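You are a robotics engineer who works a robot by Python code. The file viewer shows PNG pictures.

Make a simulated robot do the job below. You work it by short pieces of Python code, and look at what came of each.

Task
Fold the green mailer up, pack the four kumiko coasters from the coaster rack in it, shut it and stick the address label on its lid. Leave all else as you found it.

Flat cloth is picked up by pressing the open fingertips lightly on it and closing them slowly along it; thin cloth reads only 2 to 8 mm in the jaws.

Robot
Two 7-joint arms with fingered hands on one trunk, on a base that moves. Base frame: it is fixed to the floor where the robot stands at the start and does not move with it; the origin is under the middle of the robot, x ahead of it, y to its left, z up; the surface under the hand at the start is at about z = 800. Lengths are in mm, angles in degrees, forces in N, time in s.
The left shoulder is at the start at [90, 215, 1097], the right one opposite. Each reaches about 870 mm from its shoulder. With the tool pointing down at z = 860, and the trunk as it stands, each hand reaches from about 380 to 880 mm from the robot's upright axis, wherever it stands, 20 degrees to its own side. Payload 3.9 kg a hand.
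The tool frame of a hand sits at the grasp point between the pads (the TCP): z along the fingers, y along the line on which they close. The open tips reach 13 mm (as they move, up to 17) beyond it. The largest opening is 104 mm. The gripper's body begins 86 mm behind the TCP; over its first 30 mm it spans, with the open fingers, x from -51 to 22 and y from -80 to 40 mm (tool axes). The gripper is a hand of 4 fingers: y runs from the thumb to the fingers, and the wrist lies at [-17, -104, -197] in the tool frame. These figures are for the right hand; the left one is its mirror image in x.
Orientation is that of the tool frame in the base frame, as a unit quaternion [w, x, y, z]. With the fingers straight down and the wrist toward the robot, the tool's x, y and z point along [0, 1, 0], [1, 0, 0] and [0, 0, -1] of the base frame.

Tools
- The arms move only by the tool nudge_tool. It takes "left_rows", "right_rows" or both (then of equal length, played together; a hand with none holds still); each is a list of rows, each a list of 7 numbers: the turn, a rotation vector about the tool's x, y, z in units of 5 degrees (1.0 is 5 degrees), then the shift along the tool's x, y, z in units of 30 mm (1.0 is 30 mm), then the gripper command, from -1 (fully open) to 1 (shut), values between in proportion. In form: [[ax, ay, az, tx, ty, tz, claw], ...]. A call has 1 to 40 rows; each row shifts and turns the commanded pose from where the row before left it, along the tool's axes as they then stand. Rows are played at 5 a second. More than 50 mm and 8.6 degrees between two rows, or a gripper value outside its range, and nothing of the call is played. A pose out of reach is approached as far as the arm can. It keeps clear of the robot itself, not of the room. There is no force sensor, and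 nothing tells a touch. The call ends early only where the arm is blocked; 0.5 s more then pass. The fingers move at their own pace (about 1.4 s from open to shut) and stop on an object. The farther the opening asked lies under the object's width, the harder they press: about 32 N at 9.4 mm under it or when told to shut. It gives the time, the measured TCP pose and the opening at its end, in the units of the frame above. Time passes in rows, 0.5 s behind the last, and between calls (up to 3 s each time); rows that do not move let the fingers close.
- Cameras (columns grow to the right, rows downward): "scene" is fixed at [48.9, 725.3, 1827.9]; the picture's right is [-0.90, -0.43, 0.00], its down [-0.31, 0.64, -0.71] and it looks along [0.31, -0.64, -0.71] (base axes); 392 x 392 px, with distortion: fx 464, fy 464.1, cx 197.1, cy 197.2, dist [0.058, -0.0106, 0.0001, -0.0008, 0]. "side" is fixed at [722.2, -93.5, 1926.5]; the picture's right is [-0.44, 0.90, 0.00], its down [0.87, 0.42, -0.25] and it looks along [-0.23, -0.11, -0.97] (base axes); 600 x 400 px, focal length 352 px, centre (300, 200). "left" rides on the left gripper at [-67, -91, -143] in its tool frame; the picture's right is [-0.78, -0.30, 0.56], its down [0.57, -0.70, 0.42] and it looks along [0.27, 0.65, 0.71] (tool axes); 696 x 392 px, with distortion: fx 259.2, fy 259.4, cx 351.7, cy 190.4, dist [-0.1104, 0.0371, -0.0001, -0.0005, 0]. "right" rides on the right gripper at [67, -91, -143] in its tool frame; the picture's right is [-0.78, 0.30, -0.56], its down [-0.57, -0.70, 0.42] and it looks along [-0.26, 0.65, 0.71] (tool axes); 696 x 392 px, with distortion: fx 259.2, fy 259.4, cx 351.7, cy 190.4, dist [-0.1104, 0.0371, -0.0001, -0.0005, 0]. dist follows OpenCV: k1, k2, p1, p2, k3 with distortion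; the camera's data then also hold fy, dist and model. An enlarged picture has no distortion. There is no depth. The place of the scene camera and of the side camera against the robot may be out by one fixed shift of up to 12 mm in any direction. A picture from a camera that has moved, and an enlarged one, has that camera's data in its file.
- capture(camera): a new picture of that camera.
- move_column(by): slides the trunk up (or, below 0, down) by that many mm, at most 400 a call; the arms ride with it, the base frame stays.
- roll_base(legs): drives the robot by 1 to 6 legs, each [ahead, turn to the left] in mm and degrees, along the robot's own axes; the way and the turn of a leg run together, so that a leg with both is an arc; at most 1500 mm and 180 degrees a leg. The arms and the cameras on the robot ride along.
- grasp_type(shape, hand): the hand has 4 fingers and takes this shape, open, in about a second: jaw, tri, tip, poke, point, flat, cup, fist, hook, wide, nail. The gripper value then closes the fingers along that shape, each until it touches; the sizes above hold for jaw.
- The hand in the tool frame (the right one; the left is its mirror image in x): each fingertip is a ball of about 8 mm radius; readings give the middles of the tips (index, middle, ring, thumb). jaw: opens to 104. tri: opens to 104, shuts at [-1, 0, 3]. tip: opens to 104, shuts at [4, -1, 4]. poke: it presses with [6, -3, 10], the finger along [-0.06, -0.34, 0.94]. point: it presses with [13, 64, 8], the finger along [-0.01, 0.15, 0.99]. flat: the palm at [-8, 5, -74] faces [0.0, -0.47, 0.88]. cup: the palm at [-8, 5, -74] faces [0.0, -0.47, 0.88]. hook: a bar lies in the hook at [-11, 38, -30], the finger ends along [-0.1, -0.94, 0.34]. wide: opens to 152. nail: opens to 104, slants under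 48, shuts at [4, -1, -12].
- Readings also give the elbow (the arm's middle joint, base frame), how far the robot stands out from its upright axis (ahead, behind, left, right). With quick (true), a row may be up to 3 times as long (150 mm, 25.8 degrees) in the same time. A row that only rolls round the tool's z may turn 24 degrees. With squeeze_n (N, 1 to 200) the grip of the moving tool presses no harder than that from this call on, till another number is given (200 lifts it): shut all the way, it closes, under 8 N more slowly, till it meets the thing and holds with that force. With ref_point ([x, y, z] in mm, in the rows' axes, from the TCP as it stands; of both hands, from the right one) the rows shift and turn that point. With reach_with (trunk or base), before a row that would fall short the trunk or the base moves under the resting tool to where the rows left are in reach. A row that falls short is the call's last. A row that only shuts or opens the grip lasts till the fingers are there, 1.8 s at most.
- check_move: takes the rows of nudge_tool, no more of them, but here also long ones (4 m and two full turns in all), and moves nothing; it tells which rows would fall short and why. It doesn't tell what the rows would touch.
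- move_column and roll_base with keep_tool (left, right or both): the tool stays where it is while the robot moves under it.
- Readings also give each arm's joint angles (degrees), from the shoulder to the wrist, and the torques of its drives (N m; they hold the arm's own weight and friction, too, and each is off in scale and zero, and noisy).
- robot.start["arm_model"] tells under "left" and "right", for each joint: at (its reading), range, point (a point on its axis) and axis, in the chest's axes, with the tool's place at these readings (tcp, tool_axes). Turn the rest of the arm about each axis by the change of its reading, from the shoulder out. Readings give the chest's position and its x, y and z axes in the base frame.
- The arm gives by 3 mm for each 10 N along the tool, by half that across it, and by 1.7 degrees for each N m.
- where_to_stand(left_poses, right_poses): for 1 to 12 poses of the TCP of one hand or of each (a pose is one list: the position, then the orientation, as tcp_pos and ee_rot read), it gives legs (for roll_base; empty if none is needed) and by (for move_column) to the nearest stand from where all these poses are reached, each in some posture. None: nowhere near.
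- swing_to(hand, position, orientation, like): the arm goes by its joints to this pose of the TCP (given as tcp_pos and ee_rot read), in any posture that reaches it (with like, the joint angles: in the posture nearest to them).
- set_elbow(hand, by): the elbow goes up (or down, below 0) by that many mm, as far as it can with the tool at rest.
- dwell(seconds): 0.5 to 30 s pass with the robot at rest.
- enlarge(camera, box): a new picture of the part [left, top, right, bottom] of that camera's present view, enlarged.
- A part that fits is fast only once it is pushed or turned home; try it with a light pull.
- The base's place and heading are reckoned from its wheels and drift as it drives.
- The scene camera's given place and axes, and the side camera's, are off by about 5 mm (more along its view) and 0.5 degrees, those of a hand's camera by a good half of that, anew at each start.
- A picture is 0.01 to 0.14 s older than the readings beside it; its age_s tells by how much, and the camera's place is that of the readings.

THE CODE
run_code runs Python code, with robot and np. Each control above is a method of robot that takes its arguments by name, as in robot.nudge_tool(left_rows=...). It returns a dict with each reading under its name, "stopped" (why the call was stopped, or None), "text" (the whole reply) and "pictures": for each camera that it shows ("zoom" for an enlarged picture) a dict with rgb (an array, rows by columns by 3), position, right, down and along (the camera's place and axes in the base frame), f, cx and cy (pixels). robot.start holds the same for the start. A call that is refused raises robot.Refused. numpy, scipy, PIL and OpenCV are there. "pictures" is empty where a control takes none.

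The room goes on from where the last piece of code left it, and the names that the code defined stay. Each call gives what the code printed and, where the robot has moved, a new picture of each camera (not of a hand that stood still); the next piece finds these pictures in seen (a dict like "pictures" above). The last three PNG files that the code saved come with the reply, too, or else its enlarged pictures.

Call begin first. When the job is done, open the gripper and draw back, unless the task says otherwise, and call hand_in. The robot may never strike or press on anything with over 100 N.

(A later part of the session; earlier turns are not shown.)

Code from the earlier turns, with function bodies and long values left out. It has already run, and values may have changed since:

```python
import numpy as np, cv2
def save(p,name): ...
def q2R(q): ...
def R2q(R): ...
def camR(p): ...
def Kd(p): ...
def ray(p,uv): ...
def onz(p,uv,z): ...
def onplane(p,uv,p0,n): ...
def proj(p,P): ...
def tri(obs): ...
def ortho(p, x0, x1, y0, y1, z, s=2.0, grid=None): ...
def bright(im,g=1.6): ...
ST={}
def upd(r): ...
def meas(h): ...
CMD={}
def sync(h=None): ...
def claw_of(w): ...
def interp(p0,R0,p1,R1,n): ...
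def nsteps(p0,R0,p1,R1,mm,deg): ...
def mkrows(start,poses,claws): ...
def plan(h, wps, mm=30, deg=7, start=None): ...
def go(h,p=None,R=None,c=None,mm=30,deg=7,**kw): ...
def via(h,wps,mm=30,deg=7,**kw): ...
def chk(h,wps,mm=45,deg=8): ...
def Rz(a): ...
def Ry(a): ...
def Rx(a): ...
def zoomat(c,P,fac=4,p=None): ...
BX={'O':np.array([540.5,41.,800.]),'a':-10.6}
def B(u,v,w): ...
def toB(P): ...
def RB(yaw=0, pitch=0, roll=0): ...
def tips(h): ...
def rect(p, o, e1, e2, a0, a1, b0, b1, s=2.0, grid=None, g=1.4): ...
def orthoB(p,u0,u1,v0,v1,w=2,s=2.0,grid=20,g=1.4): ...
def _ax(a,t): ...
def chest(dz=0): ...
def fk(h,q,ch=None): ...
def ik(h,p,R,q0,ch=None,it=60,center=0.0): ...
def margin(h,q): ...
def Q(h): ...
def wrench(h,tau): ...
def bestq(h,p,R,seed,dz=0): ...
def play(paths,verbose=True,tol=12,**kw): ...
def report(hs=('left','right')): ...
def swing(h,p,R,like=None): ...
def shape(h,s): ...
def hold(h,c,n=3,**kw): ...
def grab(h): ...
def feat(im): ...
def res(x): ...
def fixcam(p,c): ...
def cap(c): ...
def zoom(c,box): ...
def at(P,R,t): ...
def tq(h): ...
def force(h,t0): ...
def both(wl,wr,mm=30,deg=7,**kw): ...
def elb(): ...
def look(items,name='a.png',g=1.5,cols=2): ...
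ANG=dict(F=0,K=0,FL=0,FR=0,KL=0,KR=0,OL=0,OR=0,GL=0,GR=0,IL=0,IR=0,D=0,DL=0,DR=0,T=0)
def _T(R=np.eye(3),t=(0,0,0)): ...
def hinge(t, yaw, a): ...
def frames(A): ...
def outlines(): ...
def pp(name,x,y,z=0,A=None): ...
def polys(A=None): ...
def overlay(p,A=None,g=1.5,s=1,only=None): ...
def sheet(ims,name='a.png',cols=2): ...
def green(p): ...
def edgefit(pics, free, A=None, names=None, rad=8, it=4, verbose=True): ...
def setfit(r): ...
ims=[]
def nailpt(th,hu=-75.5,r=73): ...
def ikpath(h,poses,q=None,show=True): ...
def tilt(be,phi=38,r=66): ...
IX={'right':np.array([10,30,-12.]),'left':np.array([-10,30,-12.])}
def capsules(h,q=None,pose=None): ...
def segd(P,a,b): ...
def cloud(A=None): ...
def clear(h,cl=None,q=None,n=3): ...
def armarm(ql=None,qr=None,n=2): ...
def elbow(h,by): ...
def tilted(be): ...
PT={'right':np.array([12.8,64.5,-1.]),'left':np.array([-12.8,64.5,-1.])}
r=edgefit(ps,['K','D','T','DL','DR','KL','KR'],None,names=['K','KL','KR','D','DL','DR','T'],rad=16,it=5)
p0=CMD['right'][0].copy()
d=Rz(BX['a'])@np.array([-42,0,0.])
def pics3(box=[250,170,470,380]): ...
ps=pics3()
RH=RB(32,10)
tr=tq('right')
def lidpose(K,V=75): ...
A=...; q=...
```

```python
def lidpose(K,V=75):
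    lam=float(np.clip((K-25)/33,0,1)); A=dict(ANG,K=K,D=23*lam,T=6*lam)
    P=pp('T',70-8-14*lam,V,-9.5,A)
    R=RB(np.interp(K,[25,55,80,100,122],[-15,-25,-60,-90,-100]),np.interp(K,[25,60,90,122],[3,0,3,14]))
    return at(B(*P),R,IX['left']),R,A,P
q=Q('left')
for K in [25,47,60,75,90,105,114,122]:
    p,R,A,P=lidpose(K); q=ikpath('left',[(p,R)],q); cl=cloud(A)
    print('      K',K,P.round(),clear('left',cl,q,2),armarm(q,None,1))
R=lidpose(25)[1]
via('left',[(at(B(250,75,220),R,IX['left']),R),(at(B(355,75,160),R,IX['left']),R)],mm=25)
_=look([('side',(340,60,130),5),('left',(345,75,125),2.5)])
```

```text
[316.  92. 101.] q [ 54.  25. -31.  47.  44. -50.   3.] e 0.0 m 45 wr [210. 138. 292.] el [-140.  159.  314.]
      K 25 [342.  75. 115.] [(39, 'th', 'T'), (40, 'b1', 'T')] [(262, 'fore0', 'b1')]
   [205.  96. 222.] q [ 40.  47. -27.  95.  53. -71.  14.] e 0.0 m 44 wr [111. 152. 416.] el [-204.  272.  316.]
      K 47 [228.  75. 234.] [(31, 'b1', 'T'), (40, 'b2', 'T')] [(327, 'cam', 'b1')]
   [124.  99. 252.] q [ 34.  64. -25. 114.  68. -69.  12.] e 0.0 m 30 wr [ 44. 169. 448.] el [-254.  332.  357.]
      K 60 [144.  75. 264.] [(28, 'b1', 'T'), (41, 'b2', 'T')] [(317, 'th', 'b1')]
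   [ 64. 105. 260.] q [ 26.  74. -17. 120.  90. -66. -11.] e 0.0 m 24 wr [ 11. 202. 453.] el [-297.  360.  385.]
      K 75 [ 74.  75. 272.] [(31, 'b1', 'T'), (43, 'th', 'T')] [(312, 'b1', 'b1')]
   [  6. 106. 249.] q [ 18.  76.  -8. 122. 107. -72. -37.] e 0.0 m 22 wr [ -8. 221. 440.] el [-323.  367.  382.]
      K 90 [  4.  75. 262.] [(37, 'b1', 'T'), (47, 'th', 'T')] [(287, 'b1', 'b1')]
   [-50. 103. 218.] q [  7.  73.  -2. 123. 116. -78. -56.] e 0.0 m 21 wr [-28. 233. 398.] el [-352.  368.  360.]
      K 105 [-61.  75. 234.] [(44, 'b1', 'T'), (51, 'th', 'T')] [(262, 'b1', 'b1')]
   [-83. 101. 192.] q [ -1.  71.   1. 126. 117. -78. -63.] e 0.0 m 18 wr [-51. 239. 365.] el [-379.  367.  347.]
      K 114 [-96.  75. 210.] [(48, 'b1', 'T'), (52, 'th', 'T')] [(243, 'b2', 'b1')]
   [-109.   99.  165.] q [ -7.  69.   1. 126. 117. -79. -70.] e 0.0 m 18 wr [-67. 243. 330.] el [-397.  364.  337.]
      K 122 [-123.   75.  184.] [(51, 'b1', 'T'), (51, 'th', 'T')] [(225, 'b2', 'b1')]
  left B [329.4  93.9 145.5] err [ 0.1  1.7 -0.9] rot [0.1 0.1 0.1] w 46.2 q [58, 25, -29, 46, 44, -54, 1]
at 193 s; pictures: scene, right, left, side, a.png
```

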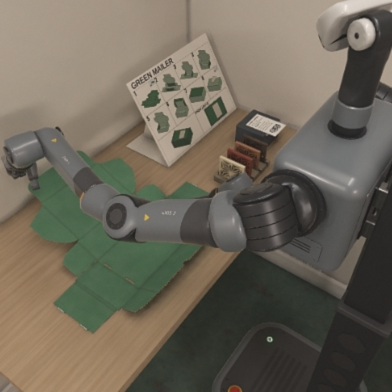

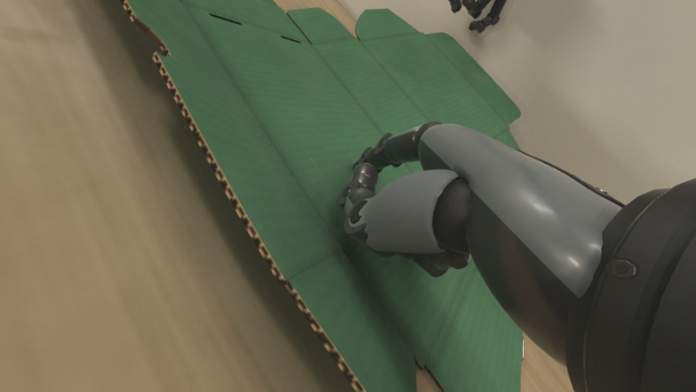

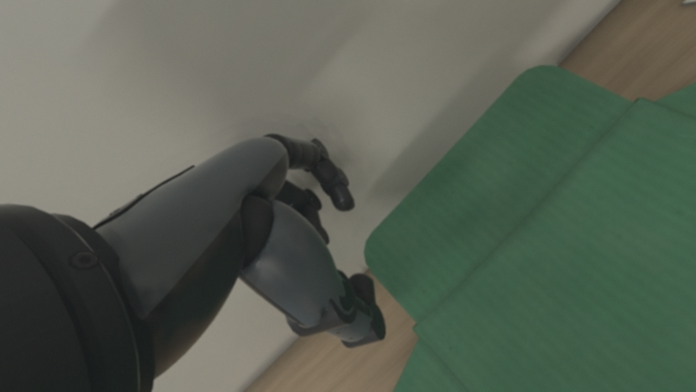

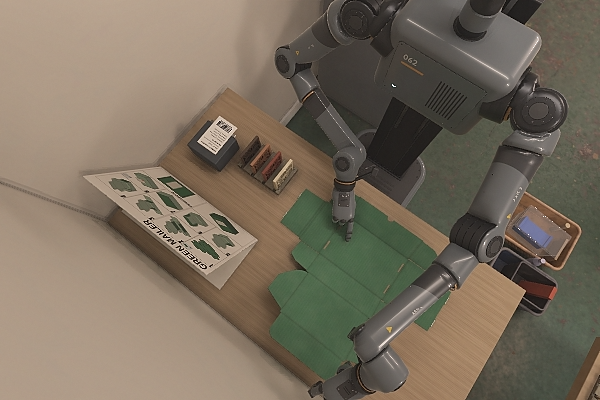

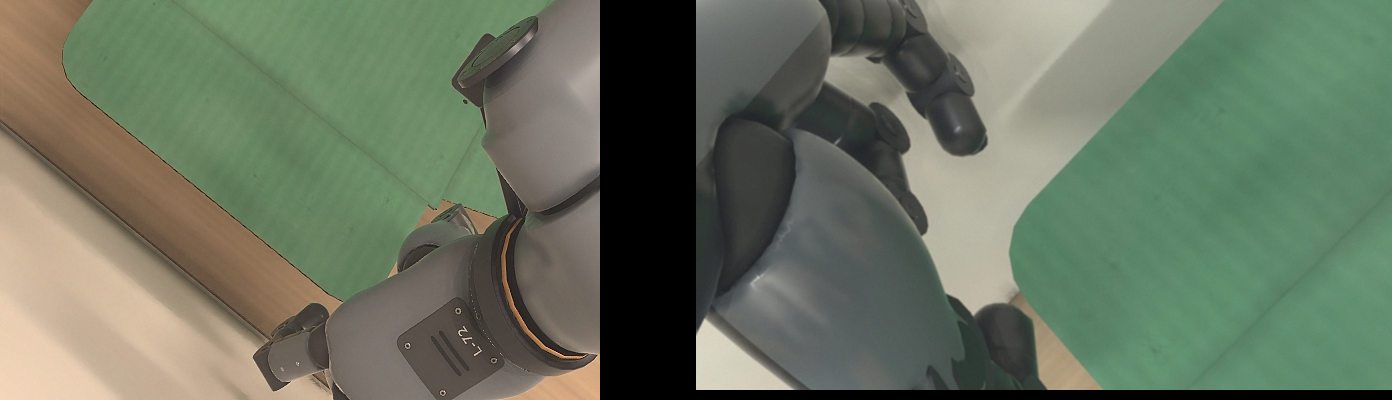

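```python
z=_[0]
for w in (195,215): print('knuckle',toB(onz(z,(253,358),800+w)),toB(onz(z,(275,392),800+w)))
print('wall foot',toB(onz(z,(0,122),800)),toB(onz(z,(200,280),800)))
print('tuck edge',toB(onz(z,(200,200),800+124)),toB(onz(z,(300,272),800+124)), toB(tips('left')))
sheet([overlay(p) for p in _])
```

```text
knuckle [381.6  57.7 195. ] [387.1  74.8 195. ]
knuckle [377.9  54.6 215. ] [383.3  71.2 215. ]
wall foot [ 404.9 -107.7    0. ] [402.4  39.4   0. ]
tuck edge [350.8   2.3 124. ] [347.4  64.6 124. ] [[355.   77.2 159.5]
 [327.2 106.2 191.7]
 [328.  125.3 198.8]
 [297.4 101.4 157.3]]
at 193 s; pictures: a.png
```

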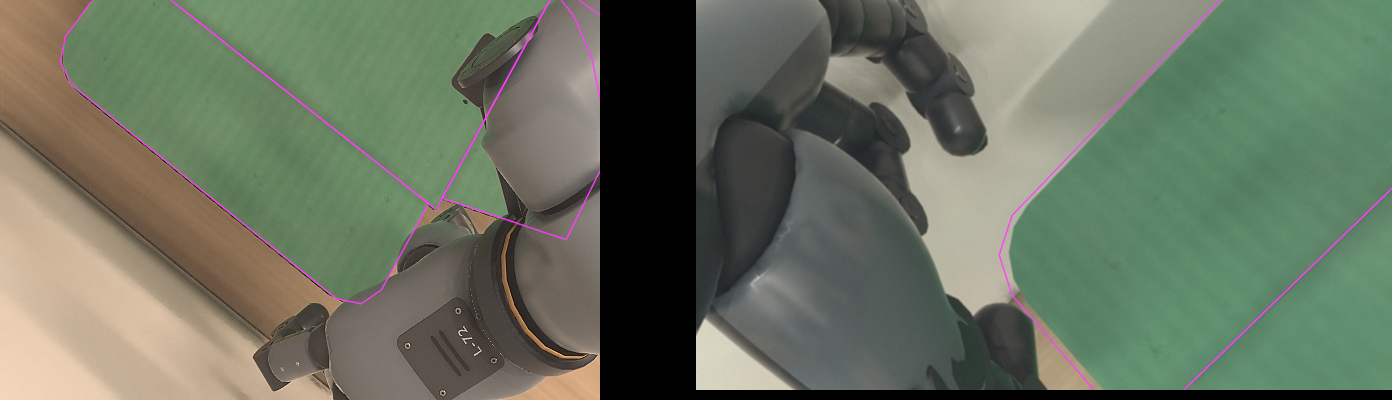

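```python
def lidpose(K,V=72):
    lam=float(np.clip((K-25)/33,0,1)); A=dict(ANG,K=K,D=23*lam,T=6*lam)
    P=pp('T',70-8-14*lam,V,-9.5,A)
    R=RB(np.interp(K,[25,55,80,100,122],[-25,-28,-60,-90,-100]),np.interp(K,[25,60,90,122],[0,0,3,14]))
    return at(B(*P),R,IX['left']),R,A,P
R=lidpose(25)[1]
via('left',[(at(B(360,72,150),R,IX['left']),R),(at(B(360,72,104),R,IX['left']),R),(at(B(342,72,104),R,IX['left']),R)],mm=8)
ims=[bright(cap('left')['rgb'])]
for Ks in ([25,28,31],[35,40,45],[50,55,60]):
    via('left',[lidpose(K)[:2] for K in Ks],mm=10,deg=4); print(force('right',tr))
    ims.append(overlay(cap('left'),lidpose(Ks[-1])[2]))
sheet(ims)
```

```text
BAD None ['left hand out of reach, approached as far as the arm can: row 4 (row 4: the arm is stretched; short by 8.0 mm and 0.0 degrees)']
  left B [335.6  93.1 132.4] err [16.5 -0.7 40.4] rot [ 0.  -0.8  1.8] w 46.2 q [75, 22, -58, 18, 87, -46, -22]
Traceback (most recent call last):
  File "code41", line 8, in <module>
    via('left',[(at(B(360,72,150),R,IX['left']),R),(at(B(360,72,104),R,IX['left']),R),(at(B(342,72,104),R,IX['left']),R)],mm=8)
    ~~~^^^^^^^^^^^^^^^^^^^^^^^^^^^^^^^^^^^^^^^^^^^^^^^^^^^^^^^^^^^^^^^^^^^^^^^^^^^^^^^^^^^^^^^^^^^^^^^^^^^^^^^^^^^^^^^^^^^^^^^^
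RuntimeError: move incomplete
at 194 s; pictures: scene, right, left, side
```

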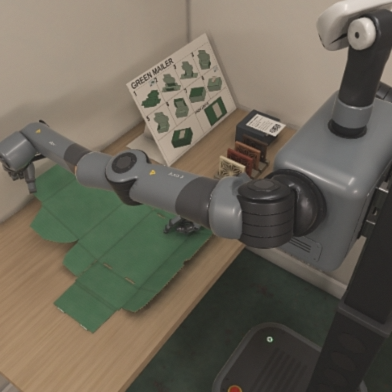

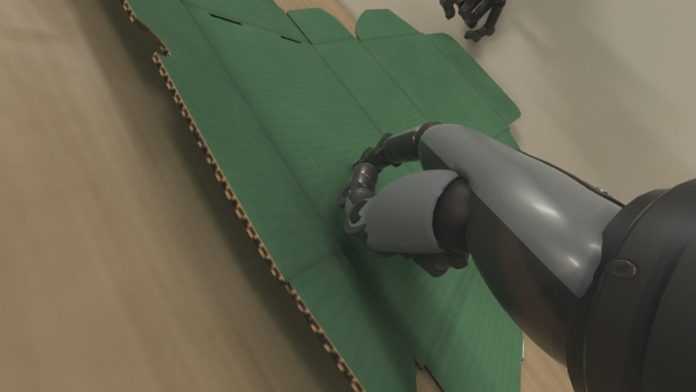

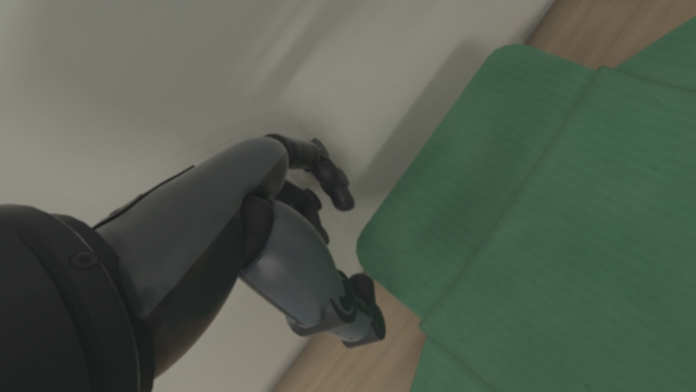

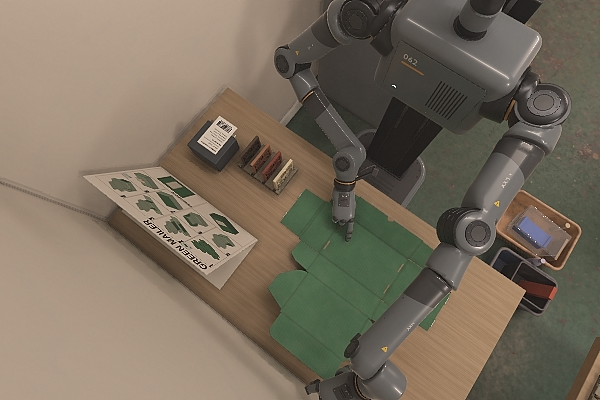

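```python
def lidpose(K):
    lam=float(np.clip((K-25)/33,0,1)); A=dict(ANG,K=K,D=23*lam,T=6*lam)
    P=pp('T',70-8-14*lam,np.interp(K,[25,50],[82,75]),-9.5,A)
    R=RB(np.interp(K,[25,55,80,100,122],[-14,-28,-60,-90,-100]),np.interp(K,[25,40,90,122],[2,0,3,14]))
    return at(B(*P),R,IX['left']),R,A,P
R=lidpose(25)[1]
W=[(at(B(355,82,150),R,IX['left']),R),(at(B(360,82,135),R,IX['left']),R),(at(B(360,82,104),R,IX['left']),R),(at(B(342,82,104),R,IX['left']),R)]
ikpath('left',W); t=chk('left',W); print(t)
if t.startswith('every'):
    via('left',W,mm=8,deg=4)
    ims=[bright(cap('left')['rgb'])]
    for Ks in ([25,28,31],[35,40,45],[50,55,60]):
        via('left',[lidpose(K)[:2] for K in Ks],mm=10,deg=4); print(force('right',tr))
        ims.append(overlay(cap('left'),lidpose(Ks[-1])[2]))
    sheet(ims)
```

```text
[329.  99. 137.] q [ 170.   -1.   -5.    2.  156. -115. -172.] e 1813.7 m 0 wr [-281. -327.  951.] el [-382.  -88.  716.]
   [334.  99. 122.] q [ 170.   -1.    5.    2.  164. -115. -172.] e 1866.1 m 0 wr [-299. -325.  956.] el [-381.  -81.  721.]
   [334.  99.  91.] q [ 170.  -22.   -1.    2.  164. -115. -172.] e 1856.3 m 0 wr [-315. -471.  777.] el [-390. -158.  644.]
   [316.  99.  91.] q [ 170.    1.  -10.    2.  162. -115. -172.] e 1837.2 m 0 wr [-280. -311.  964.] el [-381.  -82.  720.]
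every row is in reach
left fingertips at the last pose, as now bent (base frame): [[888.0, 55.0, 904.0], [866.0, 88.0, 937.0], [870.0, 107.0, 945.0], [836.0, 89.0, 903.0]]
  left B [316.4  99.3  90.6] err [ 0.6  0.4 -0.4] rot [-0.5  0.   0.2] w 47.0 q [63, 37, -68, 49, 69, -37, 15]
  left B [291.   99.3 140.4] err [-1.5  0.8 -1.5] rot [-0.2  0.2  0.3] w 46.3 q [63, 47, -66, 66, 68, -44, 20]
[ 1.6  1.6 11.2]
  left B [216.5  98.6 216.2] err [-1.2  1.1  1.6] rot [-0.3 -0.1  0.5] w 46.3 q [60, 65, -61, 94, 71, -50, 22]
[ 1.6  1.2 11. ]
  left B [124.4 102.  252.5] err [-0.5  1.9  1.2] rot [-0.3  0.4  0.3] w 44.8 q [56, 83, -56, 115, 83, -48, 14]
[ 0.6 -0.  11.6]
at 205 s; pictures: scene, left, side, a.png
```

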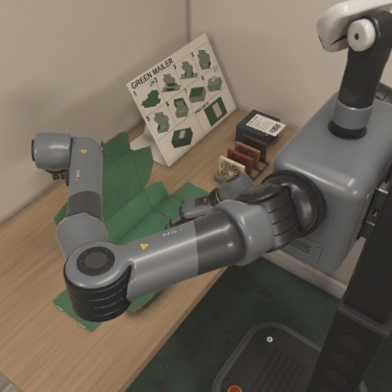

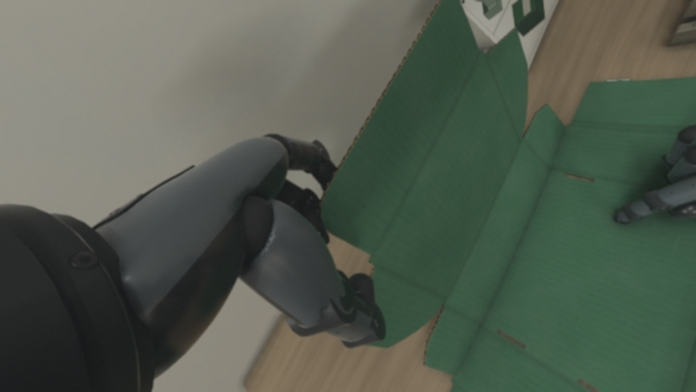

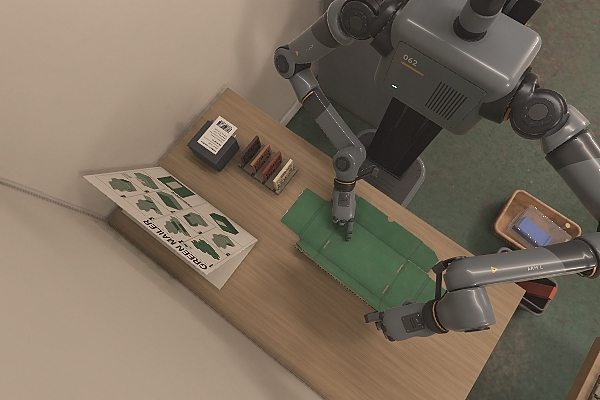

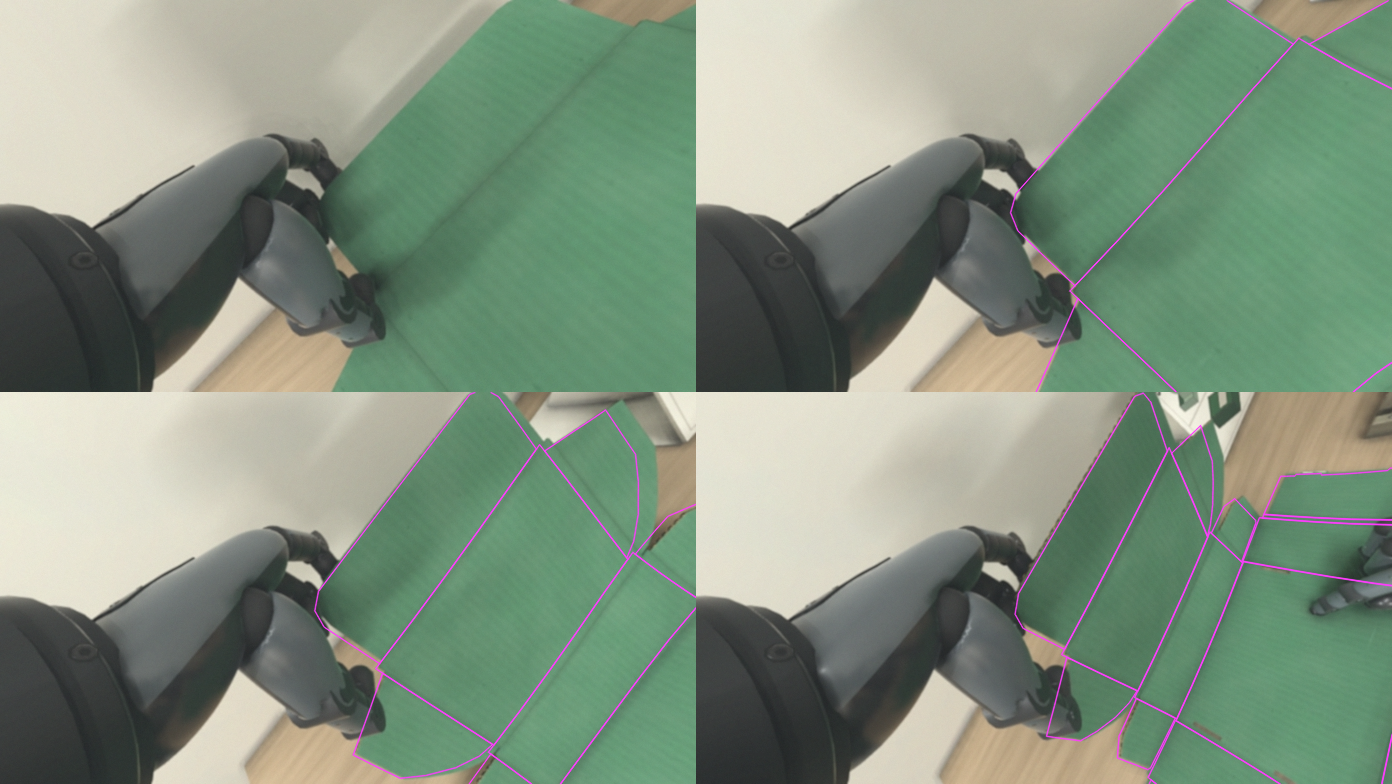

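```python
W=[lidpose(K)[:2] for K in (66,73,80,87,94,100)]
t=chk('left',W); print(t)
via('left',W,mm=10,deg=4); elb()
ps=[cap('left'),cap('right'),zoom('side',[260,170,470,340]),zoom('scene',[30,110,240,340])]
r=edgefit(ps,['u','v','a','F'],None,names=['B','F','FL','FR','OL','OR','IL','IR'],rad=10);setfit(r)
r=edgefit(ps,['K','D','T'],dict(ANG,K=104,D=17,T=5),names=['K','KL','KR','D','DL','DR','T'],rad=16,it=5)
print({k:round(float(v),1) for k,v in r[2].items()})
sheet([overlay(p,r[2]) for p in ps])
```

```text
every row is in reach
left fingertips at the last pose, as now bent (base frame): [[512.0, 121.0, 1046.0], [539.0, 152.0, 1075.0], [559.0, 153.0, 1084.0], [532.0, 178.0, 1040.0]]
  left B [-32.1 104.3 231.4] err [-1.6  0.8  1.1] rot [-0.7  0.3  0.1] w 47.3 q [45, 98, -46, 121, 138, -59, -67]
  elbows [-327.  370.  495.] [-318. -513.  212.]
fit {'u': -0.1, 'v': -2.2, 'a': -1.2, 'F': -1.1} n [18, 31, 181, 54] med 0.23
fit {'K': 2.8, 'D': -1.3, 'T': -2.1} n [59, 1, 62, 66] med 0.19
{'F': 30.2, 'K': 106.8, 'FL': -0.3, 'FR': -0.2, 'KL': -1.1, 'KR': -0.7, 'OL': 0.0, 'OR': 0.0, 'GL': 0.0, 'GR': 0.0, 'IL': 0.0, 'IR': 0.0, 'D': 15.7, 'DL': 1.3, 'DR': -0.7, 'T': 2.9}
at 209 s; pictures: scene, right, left, side, a.png
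```

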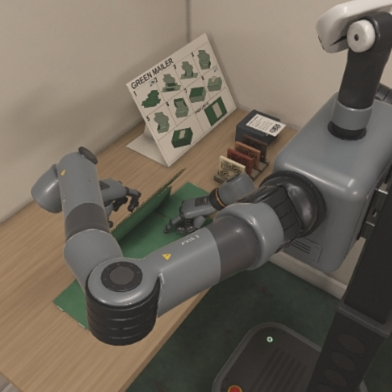

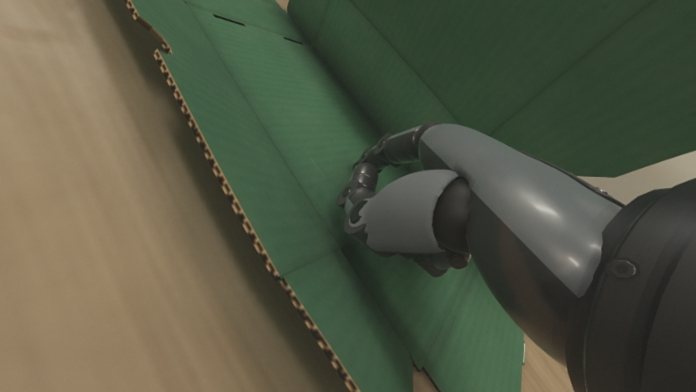

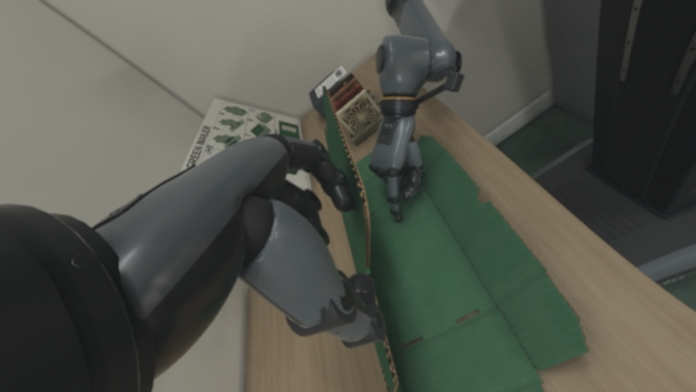

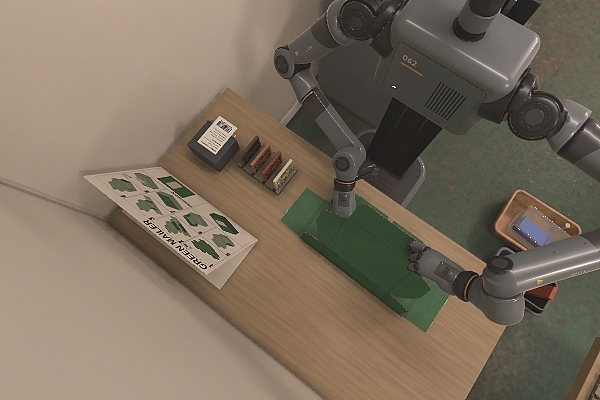

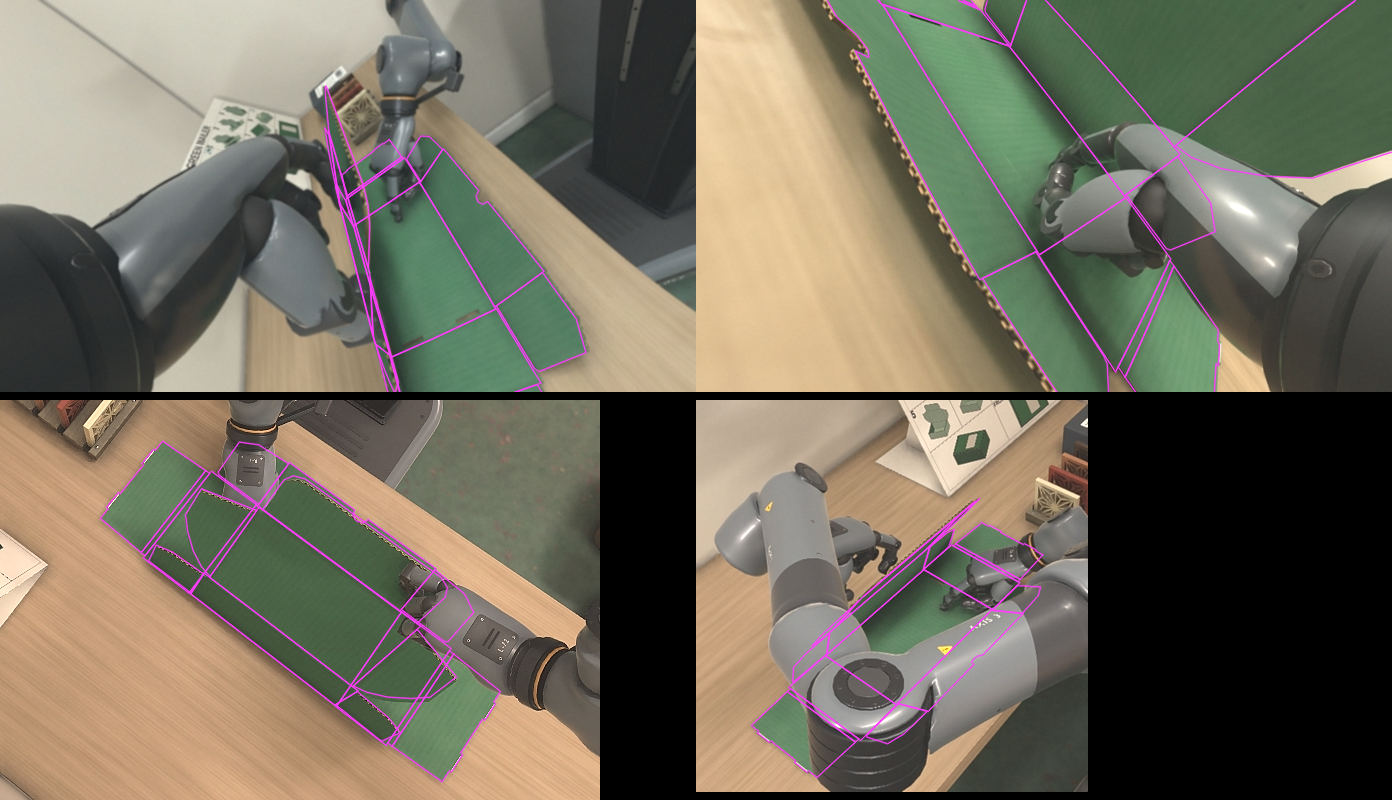

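```python
def lidpose2(K,D=16,T=3,dz=0,R=None):
    A=dict(ANG,K=K,D=D,T=T); P=pp('T',48,75,-9.5-dz,A)
    R=RB(-90,5) if R is None else R
    return at(B(*P),R,IX['left']),R
via('left',[lidpose2(K,D,0) for K,D in [(100,12),(92,8),(84,4),(76,0),(66,0)]],mm=12,deg=4)
def pics4(): return [cap('left'),cap('right'),zoom('side',[260,170,470,360]),zoom('scene',[30,110,240,340])]
def ang(A=None): print({k:round(float(v),1) for k,v in (A or ANG).items()},BX['O'],round(float(BX['a']),2))
ps=pics4()
r=edgefit(ps,['K','D','T'],dict(ANG,K=76,D=0,T=0),names=['K','KL','KR','D','DL','DR','T'],rad=25,it=6); setfit(r); ang()
sheet([overlay(p) for p in ps])
```

```text
left B [206.7 103.4 234.3] err [-0.3 -0.4  0.9] rot [-0.5  0.2  0.4] w 46.6 q [72, 45, -50, 45, 115, -88, -78]
fit {'K': -9.6, 'D': 3.1, 'T': 2.0} n [49, 2, 123, 80] med 0.69
{'F': 30.2, 'K': 66.4, 'FL': -0.3, 'FR': -0.2, 'KL': -1.1, 'KR': -0.7, 'OL': 0.0, 'OR': 0.0, 'GL': 0.0, 'GR': 0.0, 'IL': 0.0, 'IR': 0.0, 'D': 3.1, 'DL': 1.3, 'DR': -0.7, 'T': 2.0} [537.7  35.6 800. ] -12.02
at 214 s; pictures: scene, left, side, a.png
```

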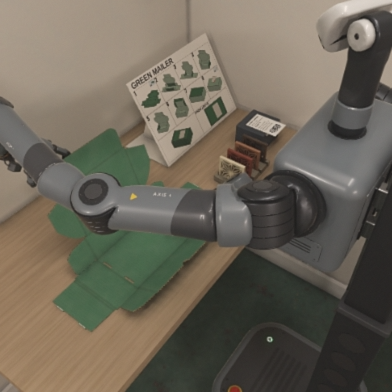

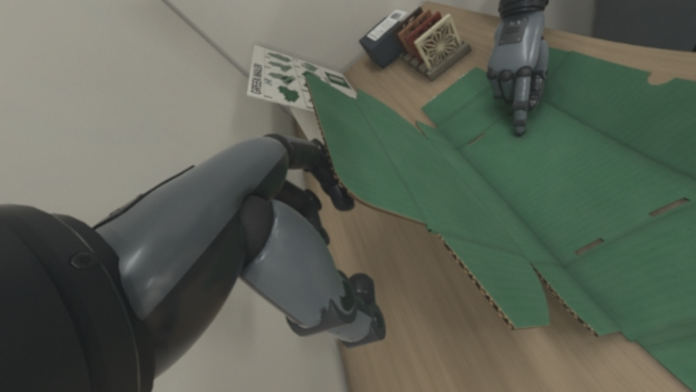

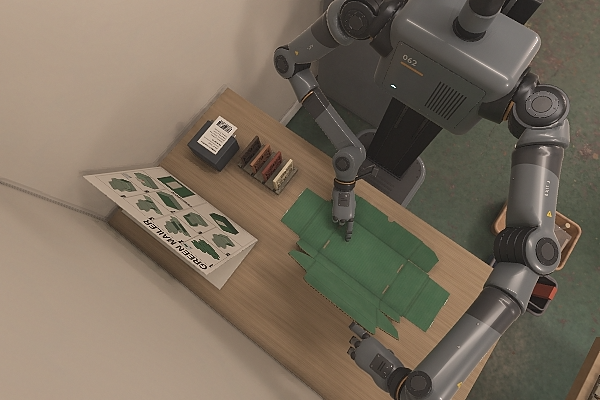

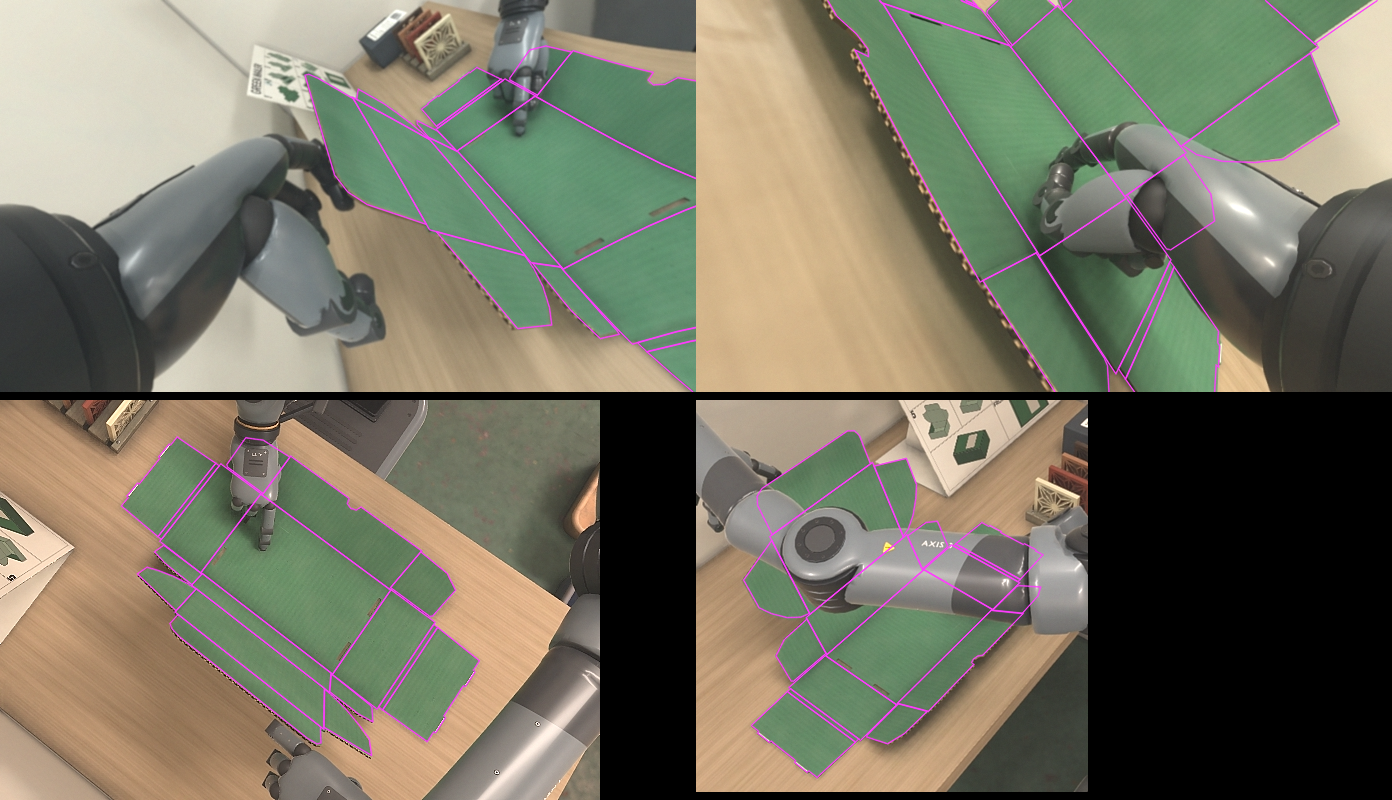

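```python
def lidpose3(K,x,D,V=90,dz=0,R=None):
    A=dict(ANG,K=K,D=D,T=0); P=pp('D',x,V,-9.5-dz,A)
    R=RB(-92,5) if R is None else R
    return at(B(*P),R,IX['left']),R
W=[lidpose3(70,197,3,80),lidpose3(80,197,7,80),lidpose3(90,197,12,85),lidpose3(98,190,14),lidpose3(101,140,13),lidpose3(104,90,11),lidpose3(107,50,8),lidpose3(114,45,8),lidpose3(121,45,8),lidpose3(127,45,8)]
As=[(70,3),(80,7),(90,12),(98,14),(101,13),(104,11),(107,8),(114,8),(121,8),(127,8)]
q=Q('left')
for wp,(K,D) in zip(W,As):
    q=ikpath('left',[wp],q,False);cl=cloud(dict(ANG,K=K,D=D,T=0)); cl2={k:v for k,v in cl.items() if k in('D','DR','T','K','KR')}
    print(K,toB(wp[0]).round(),round(margin('left',q)),clear('left',cl,q,2),clear('right',cl2,None,1),armarm(q,None,1))
t=chk('left',W);print(t)
if t.startswith('every'):
    via('left',W,mm=10,deg=4); print(force('right',tr))
    ps=pics4()
    r=edgefit(ps,['K','D','T'],dict(ANG,K=127,D=8,T=0),names=['K','KL','KR','D','DL','DR','T'],rad=16,it=6); ang(r[2])
    sheet([overlay(p,r[2]) for p in ps])
```

```text
70 [181. 108. 245.] 26 [(26, 'b1', 'T'), (45, 'b2', 'T')] [(114, 'b2', 'KR')] [(327, 'upper', 'upper')]
80 [121. 108. 259.] 29 [(28, 'b1', 'T'), (50, 'b2', 'T')] [(106, 'b2', 'KR')] [(328, 'upper', 'upper')]
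90 [ 56. 113. 259.] 32 [(34, 'b1', 'T'), (57, 'b2', 'T')] [(92, 'b2', 'DR')] [(312, 'b1', 'b1')]
98 [ 15. 118. 243.] 34 [(34, 'b1', 'T'), (60, 'b2', 'T')] [(76, 'b2', 'DR')] [(293, 'b1', 'b1')]
101 [ 25. 118. 194.] 36 [(20, 'b1', 'T'), (39, 'th', 'DL')] [(71, 'b2', 'DR')] [(261, 'b1', 'b1')]
104 [ 40. 118. 147.] 37 [(18, 'th', 'DL'), (21, 'b1', 'T')] [(66, 'b2', 'DR')] [(237, 'b1', 'b1')]
107 [ 53. 118. 110.] 38 [(18, 'th', 'DL'), (21, 'b1', 'D')] [(62, 'b2', 'DR')] [(223, 'b1', 'b1')]
114 [ 41. 118. 100.] 40 [(21, 'th', 'DL'), (28, 'b1', 'D')] [(47, 'b2', 'DR')] [(214, 'b1', 'b1')]
121 [ 27. 118.  94.] 41 [(24, 'th', 'DL'), (35, 'b1', 'D')] [(31, 'b2', 'DR')] [(207, 'b1', 'b1')]
127 [ 16. 118.  87.] 41 [(25, 'th', 'DL'), (40, 'b1', 'D')] [(18, 'b2', 'DR')] [(201, 'b1', 'b1')]
every row is in reach
left fingertips at the last pose, as now bent (base frame): [[561.0, 122.0, 902.0], [590.0, 153.0, 933.0], [609.0, 152.0, 941.0], [584.0, 180.0, 898.0]]
  left B [ 15.3 117.2  86.5] err [-1.  -1.3 -0.5] rot [ 0.   0.1 -0. ] w 46.2 q [40, 76, -54, 102, 121, -60, -76]
[ 1.2  1.6 10.7]
fit {'K': -2.7, 'D': 2.7, 'T': 8.1} n [38, 107, 111] med 0.5
{'F': 30.2, 'K': 124.3, 'FL': -0.3, 'FR': -0.2, 'KL': -1.1, 'KR': -0.7, 'OL': 0.0, 'OR': 0.0, 'GL': 0.0, 'GR': 0.0, 'IL': 0.0, 'IR': 0.0, 'D': 10.7, 'DL': 1.3, 'DR': -0.7, 'T': 8.1} [537.7  35.6 800. ] -12.02
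at 223 s; pictures: scene, right, left, side, a.png
```

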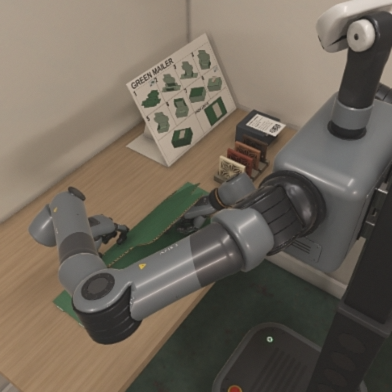

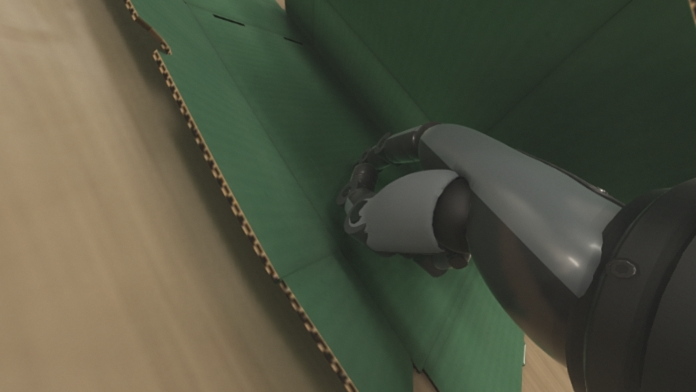

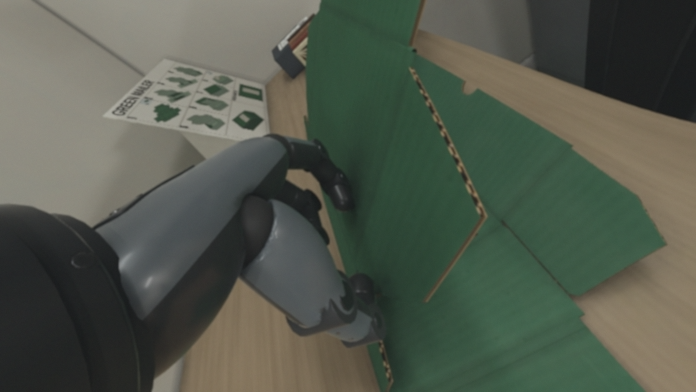

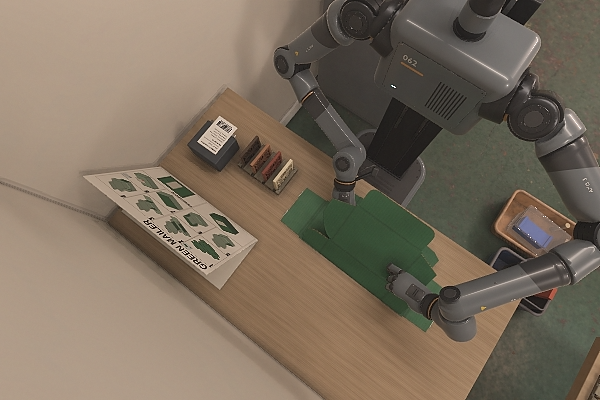

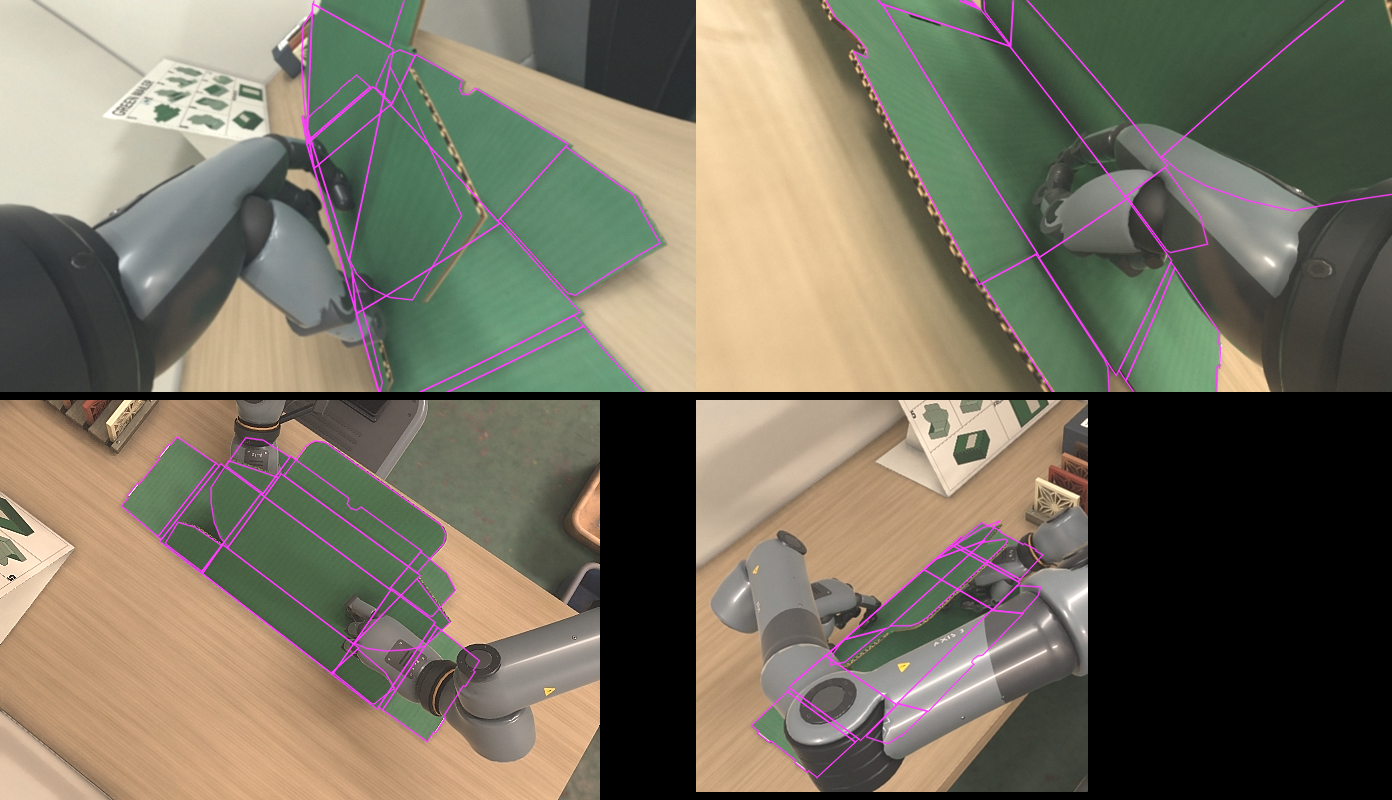

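```python
W=[lidpose3(115,45,6,95),lidpose3(102,45,3,100),lidpose3(90,45,0,100),lidpose3(85,45,0,100,dz=30)]
via('left',W,mm=10,deg=4)
ps=pics4()
r=edgefit(ps,['K','D','T'],dict(ANG,K=85,D=2,T=0),names=['K','KL','KR','D','DL','DR','T'],rad=25,it=6); setfit(r); ang()
sheet([overlay(p) for p in ps])
```

```text
left B [136.7 127.8 105.8] err [-1.1 -0.7  0.8] rot [ 0.1  0.2 -0.1] w 46.1 q [55, 54, -54, 65, 118, -76, -82]
fit {'K': 5.4, 'D': -13.2, 'T': 35.5} n [61, 1, 154, 50] med 0.45
{'F': 30.2, 'K': 90.4, 'FL': -0.3, 'FR': -0.2, 'KL': -1.1, 'KR': -0.7, 'OL': 0.0, 'OR': 0.0, 'GL': 0.0, 'GR': 0.0, 'IL': 0.0, 'IR': 0.0, 'D': -11.2, 'DL': 1.3, 'DR': -0.7, 'T': 35.5} [537.7  35.6 800. ] -12.02
at 226 s; pictures: scene, left, side, a.png
```

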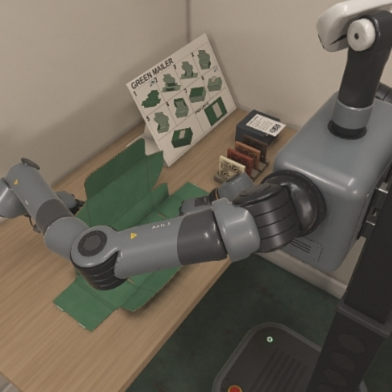

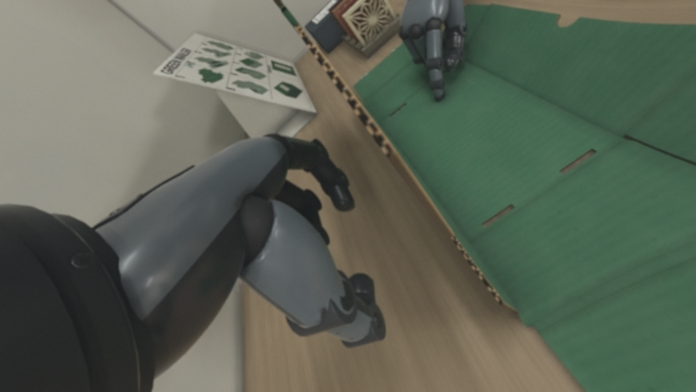

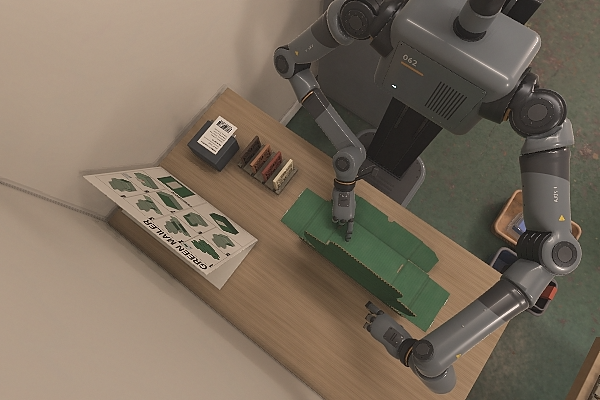

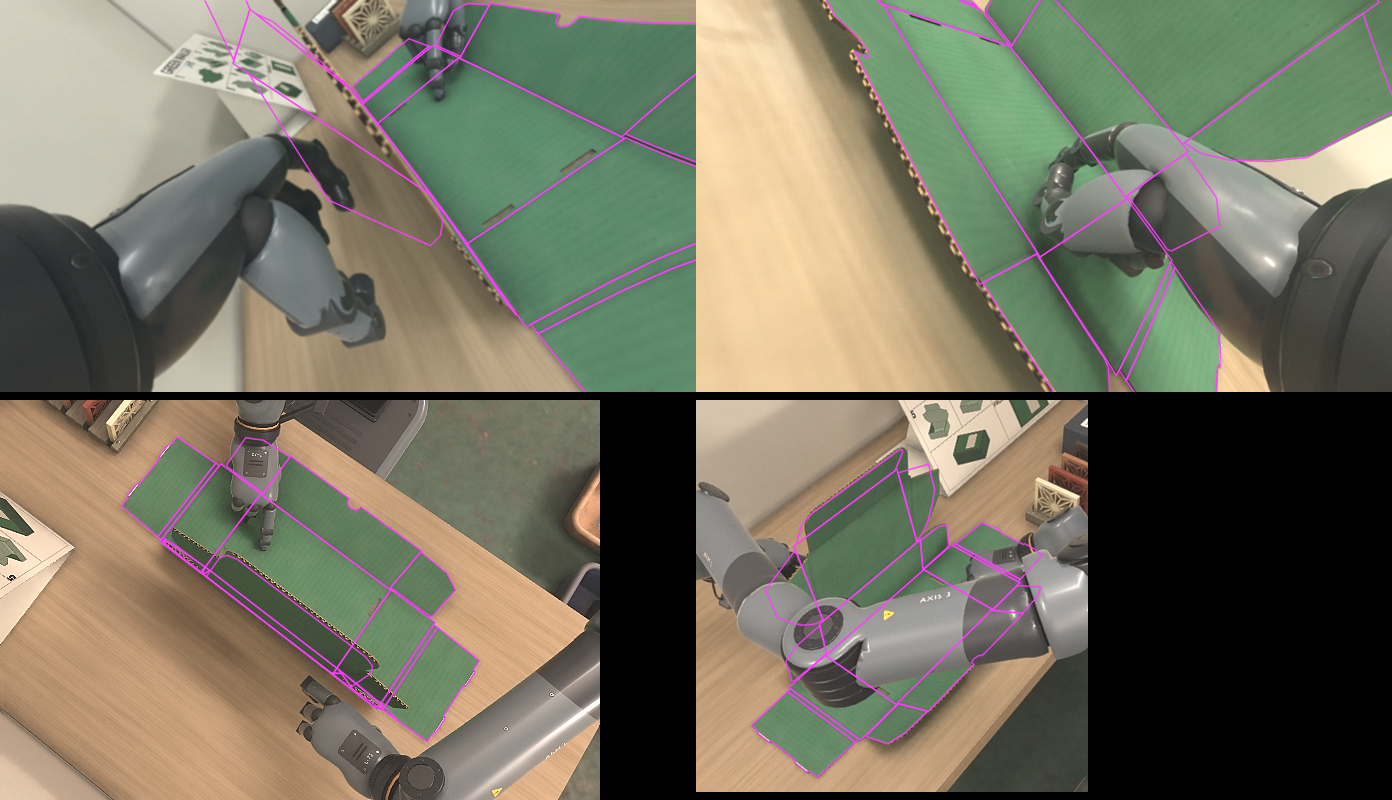

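```python
def onv(p,uv,v): return toB(onplane(p,uv,B(0,v,0),Rz(BX['a'])[:,1]))
def onu(p,uv,u): return toB(onplane(p,uv,B(u,0,0),Rz(BX['a'])[:,0]))
def onw(p,uv,w): return toB(onz(p,uv,800+w))
print(onv(ps[0],(452,237),189.7),onv(ps[0],(502,302),189.7),onv(ps[0],(388,153),176.8))
r=edgefit(ps,['K','D','T'],dict(ANG,K=86,D=4,T=1),names=['K','KL','KR','D','DL','DR','T'],rad=6,it=4); setfit(r); ang()
sheet([overlay(p) for p in ps])
```

```text
[ 77.3 189.7 164.7] [ 79.3 189.7  63.4] [ 76.9 176.8 194.5]
fit {'K': -3.1, 'D': 8.1, 'T': -2.2} n [7, 101, 66] med 0.22
{'F': 30.2, 'K': 82.9, 'FL': -0.3, 'FR': -0.2, 'KL': -1.1, 'KR': -0.7, 'OL': 0.0, 'OR': 0.0, 'GL': 0.0, 'GR': 0.0, 'IL': 0.0, 'IR': 0.0, 'D': 12.1, 'DL': 1.3, 'DR': -0.7, 'T': -1.2} [537.7  35.6 800. ] -12.02
at 226 s; pictures: a.png
```

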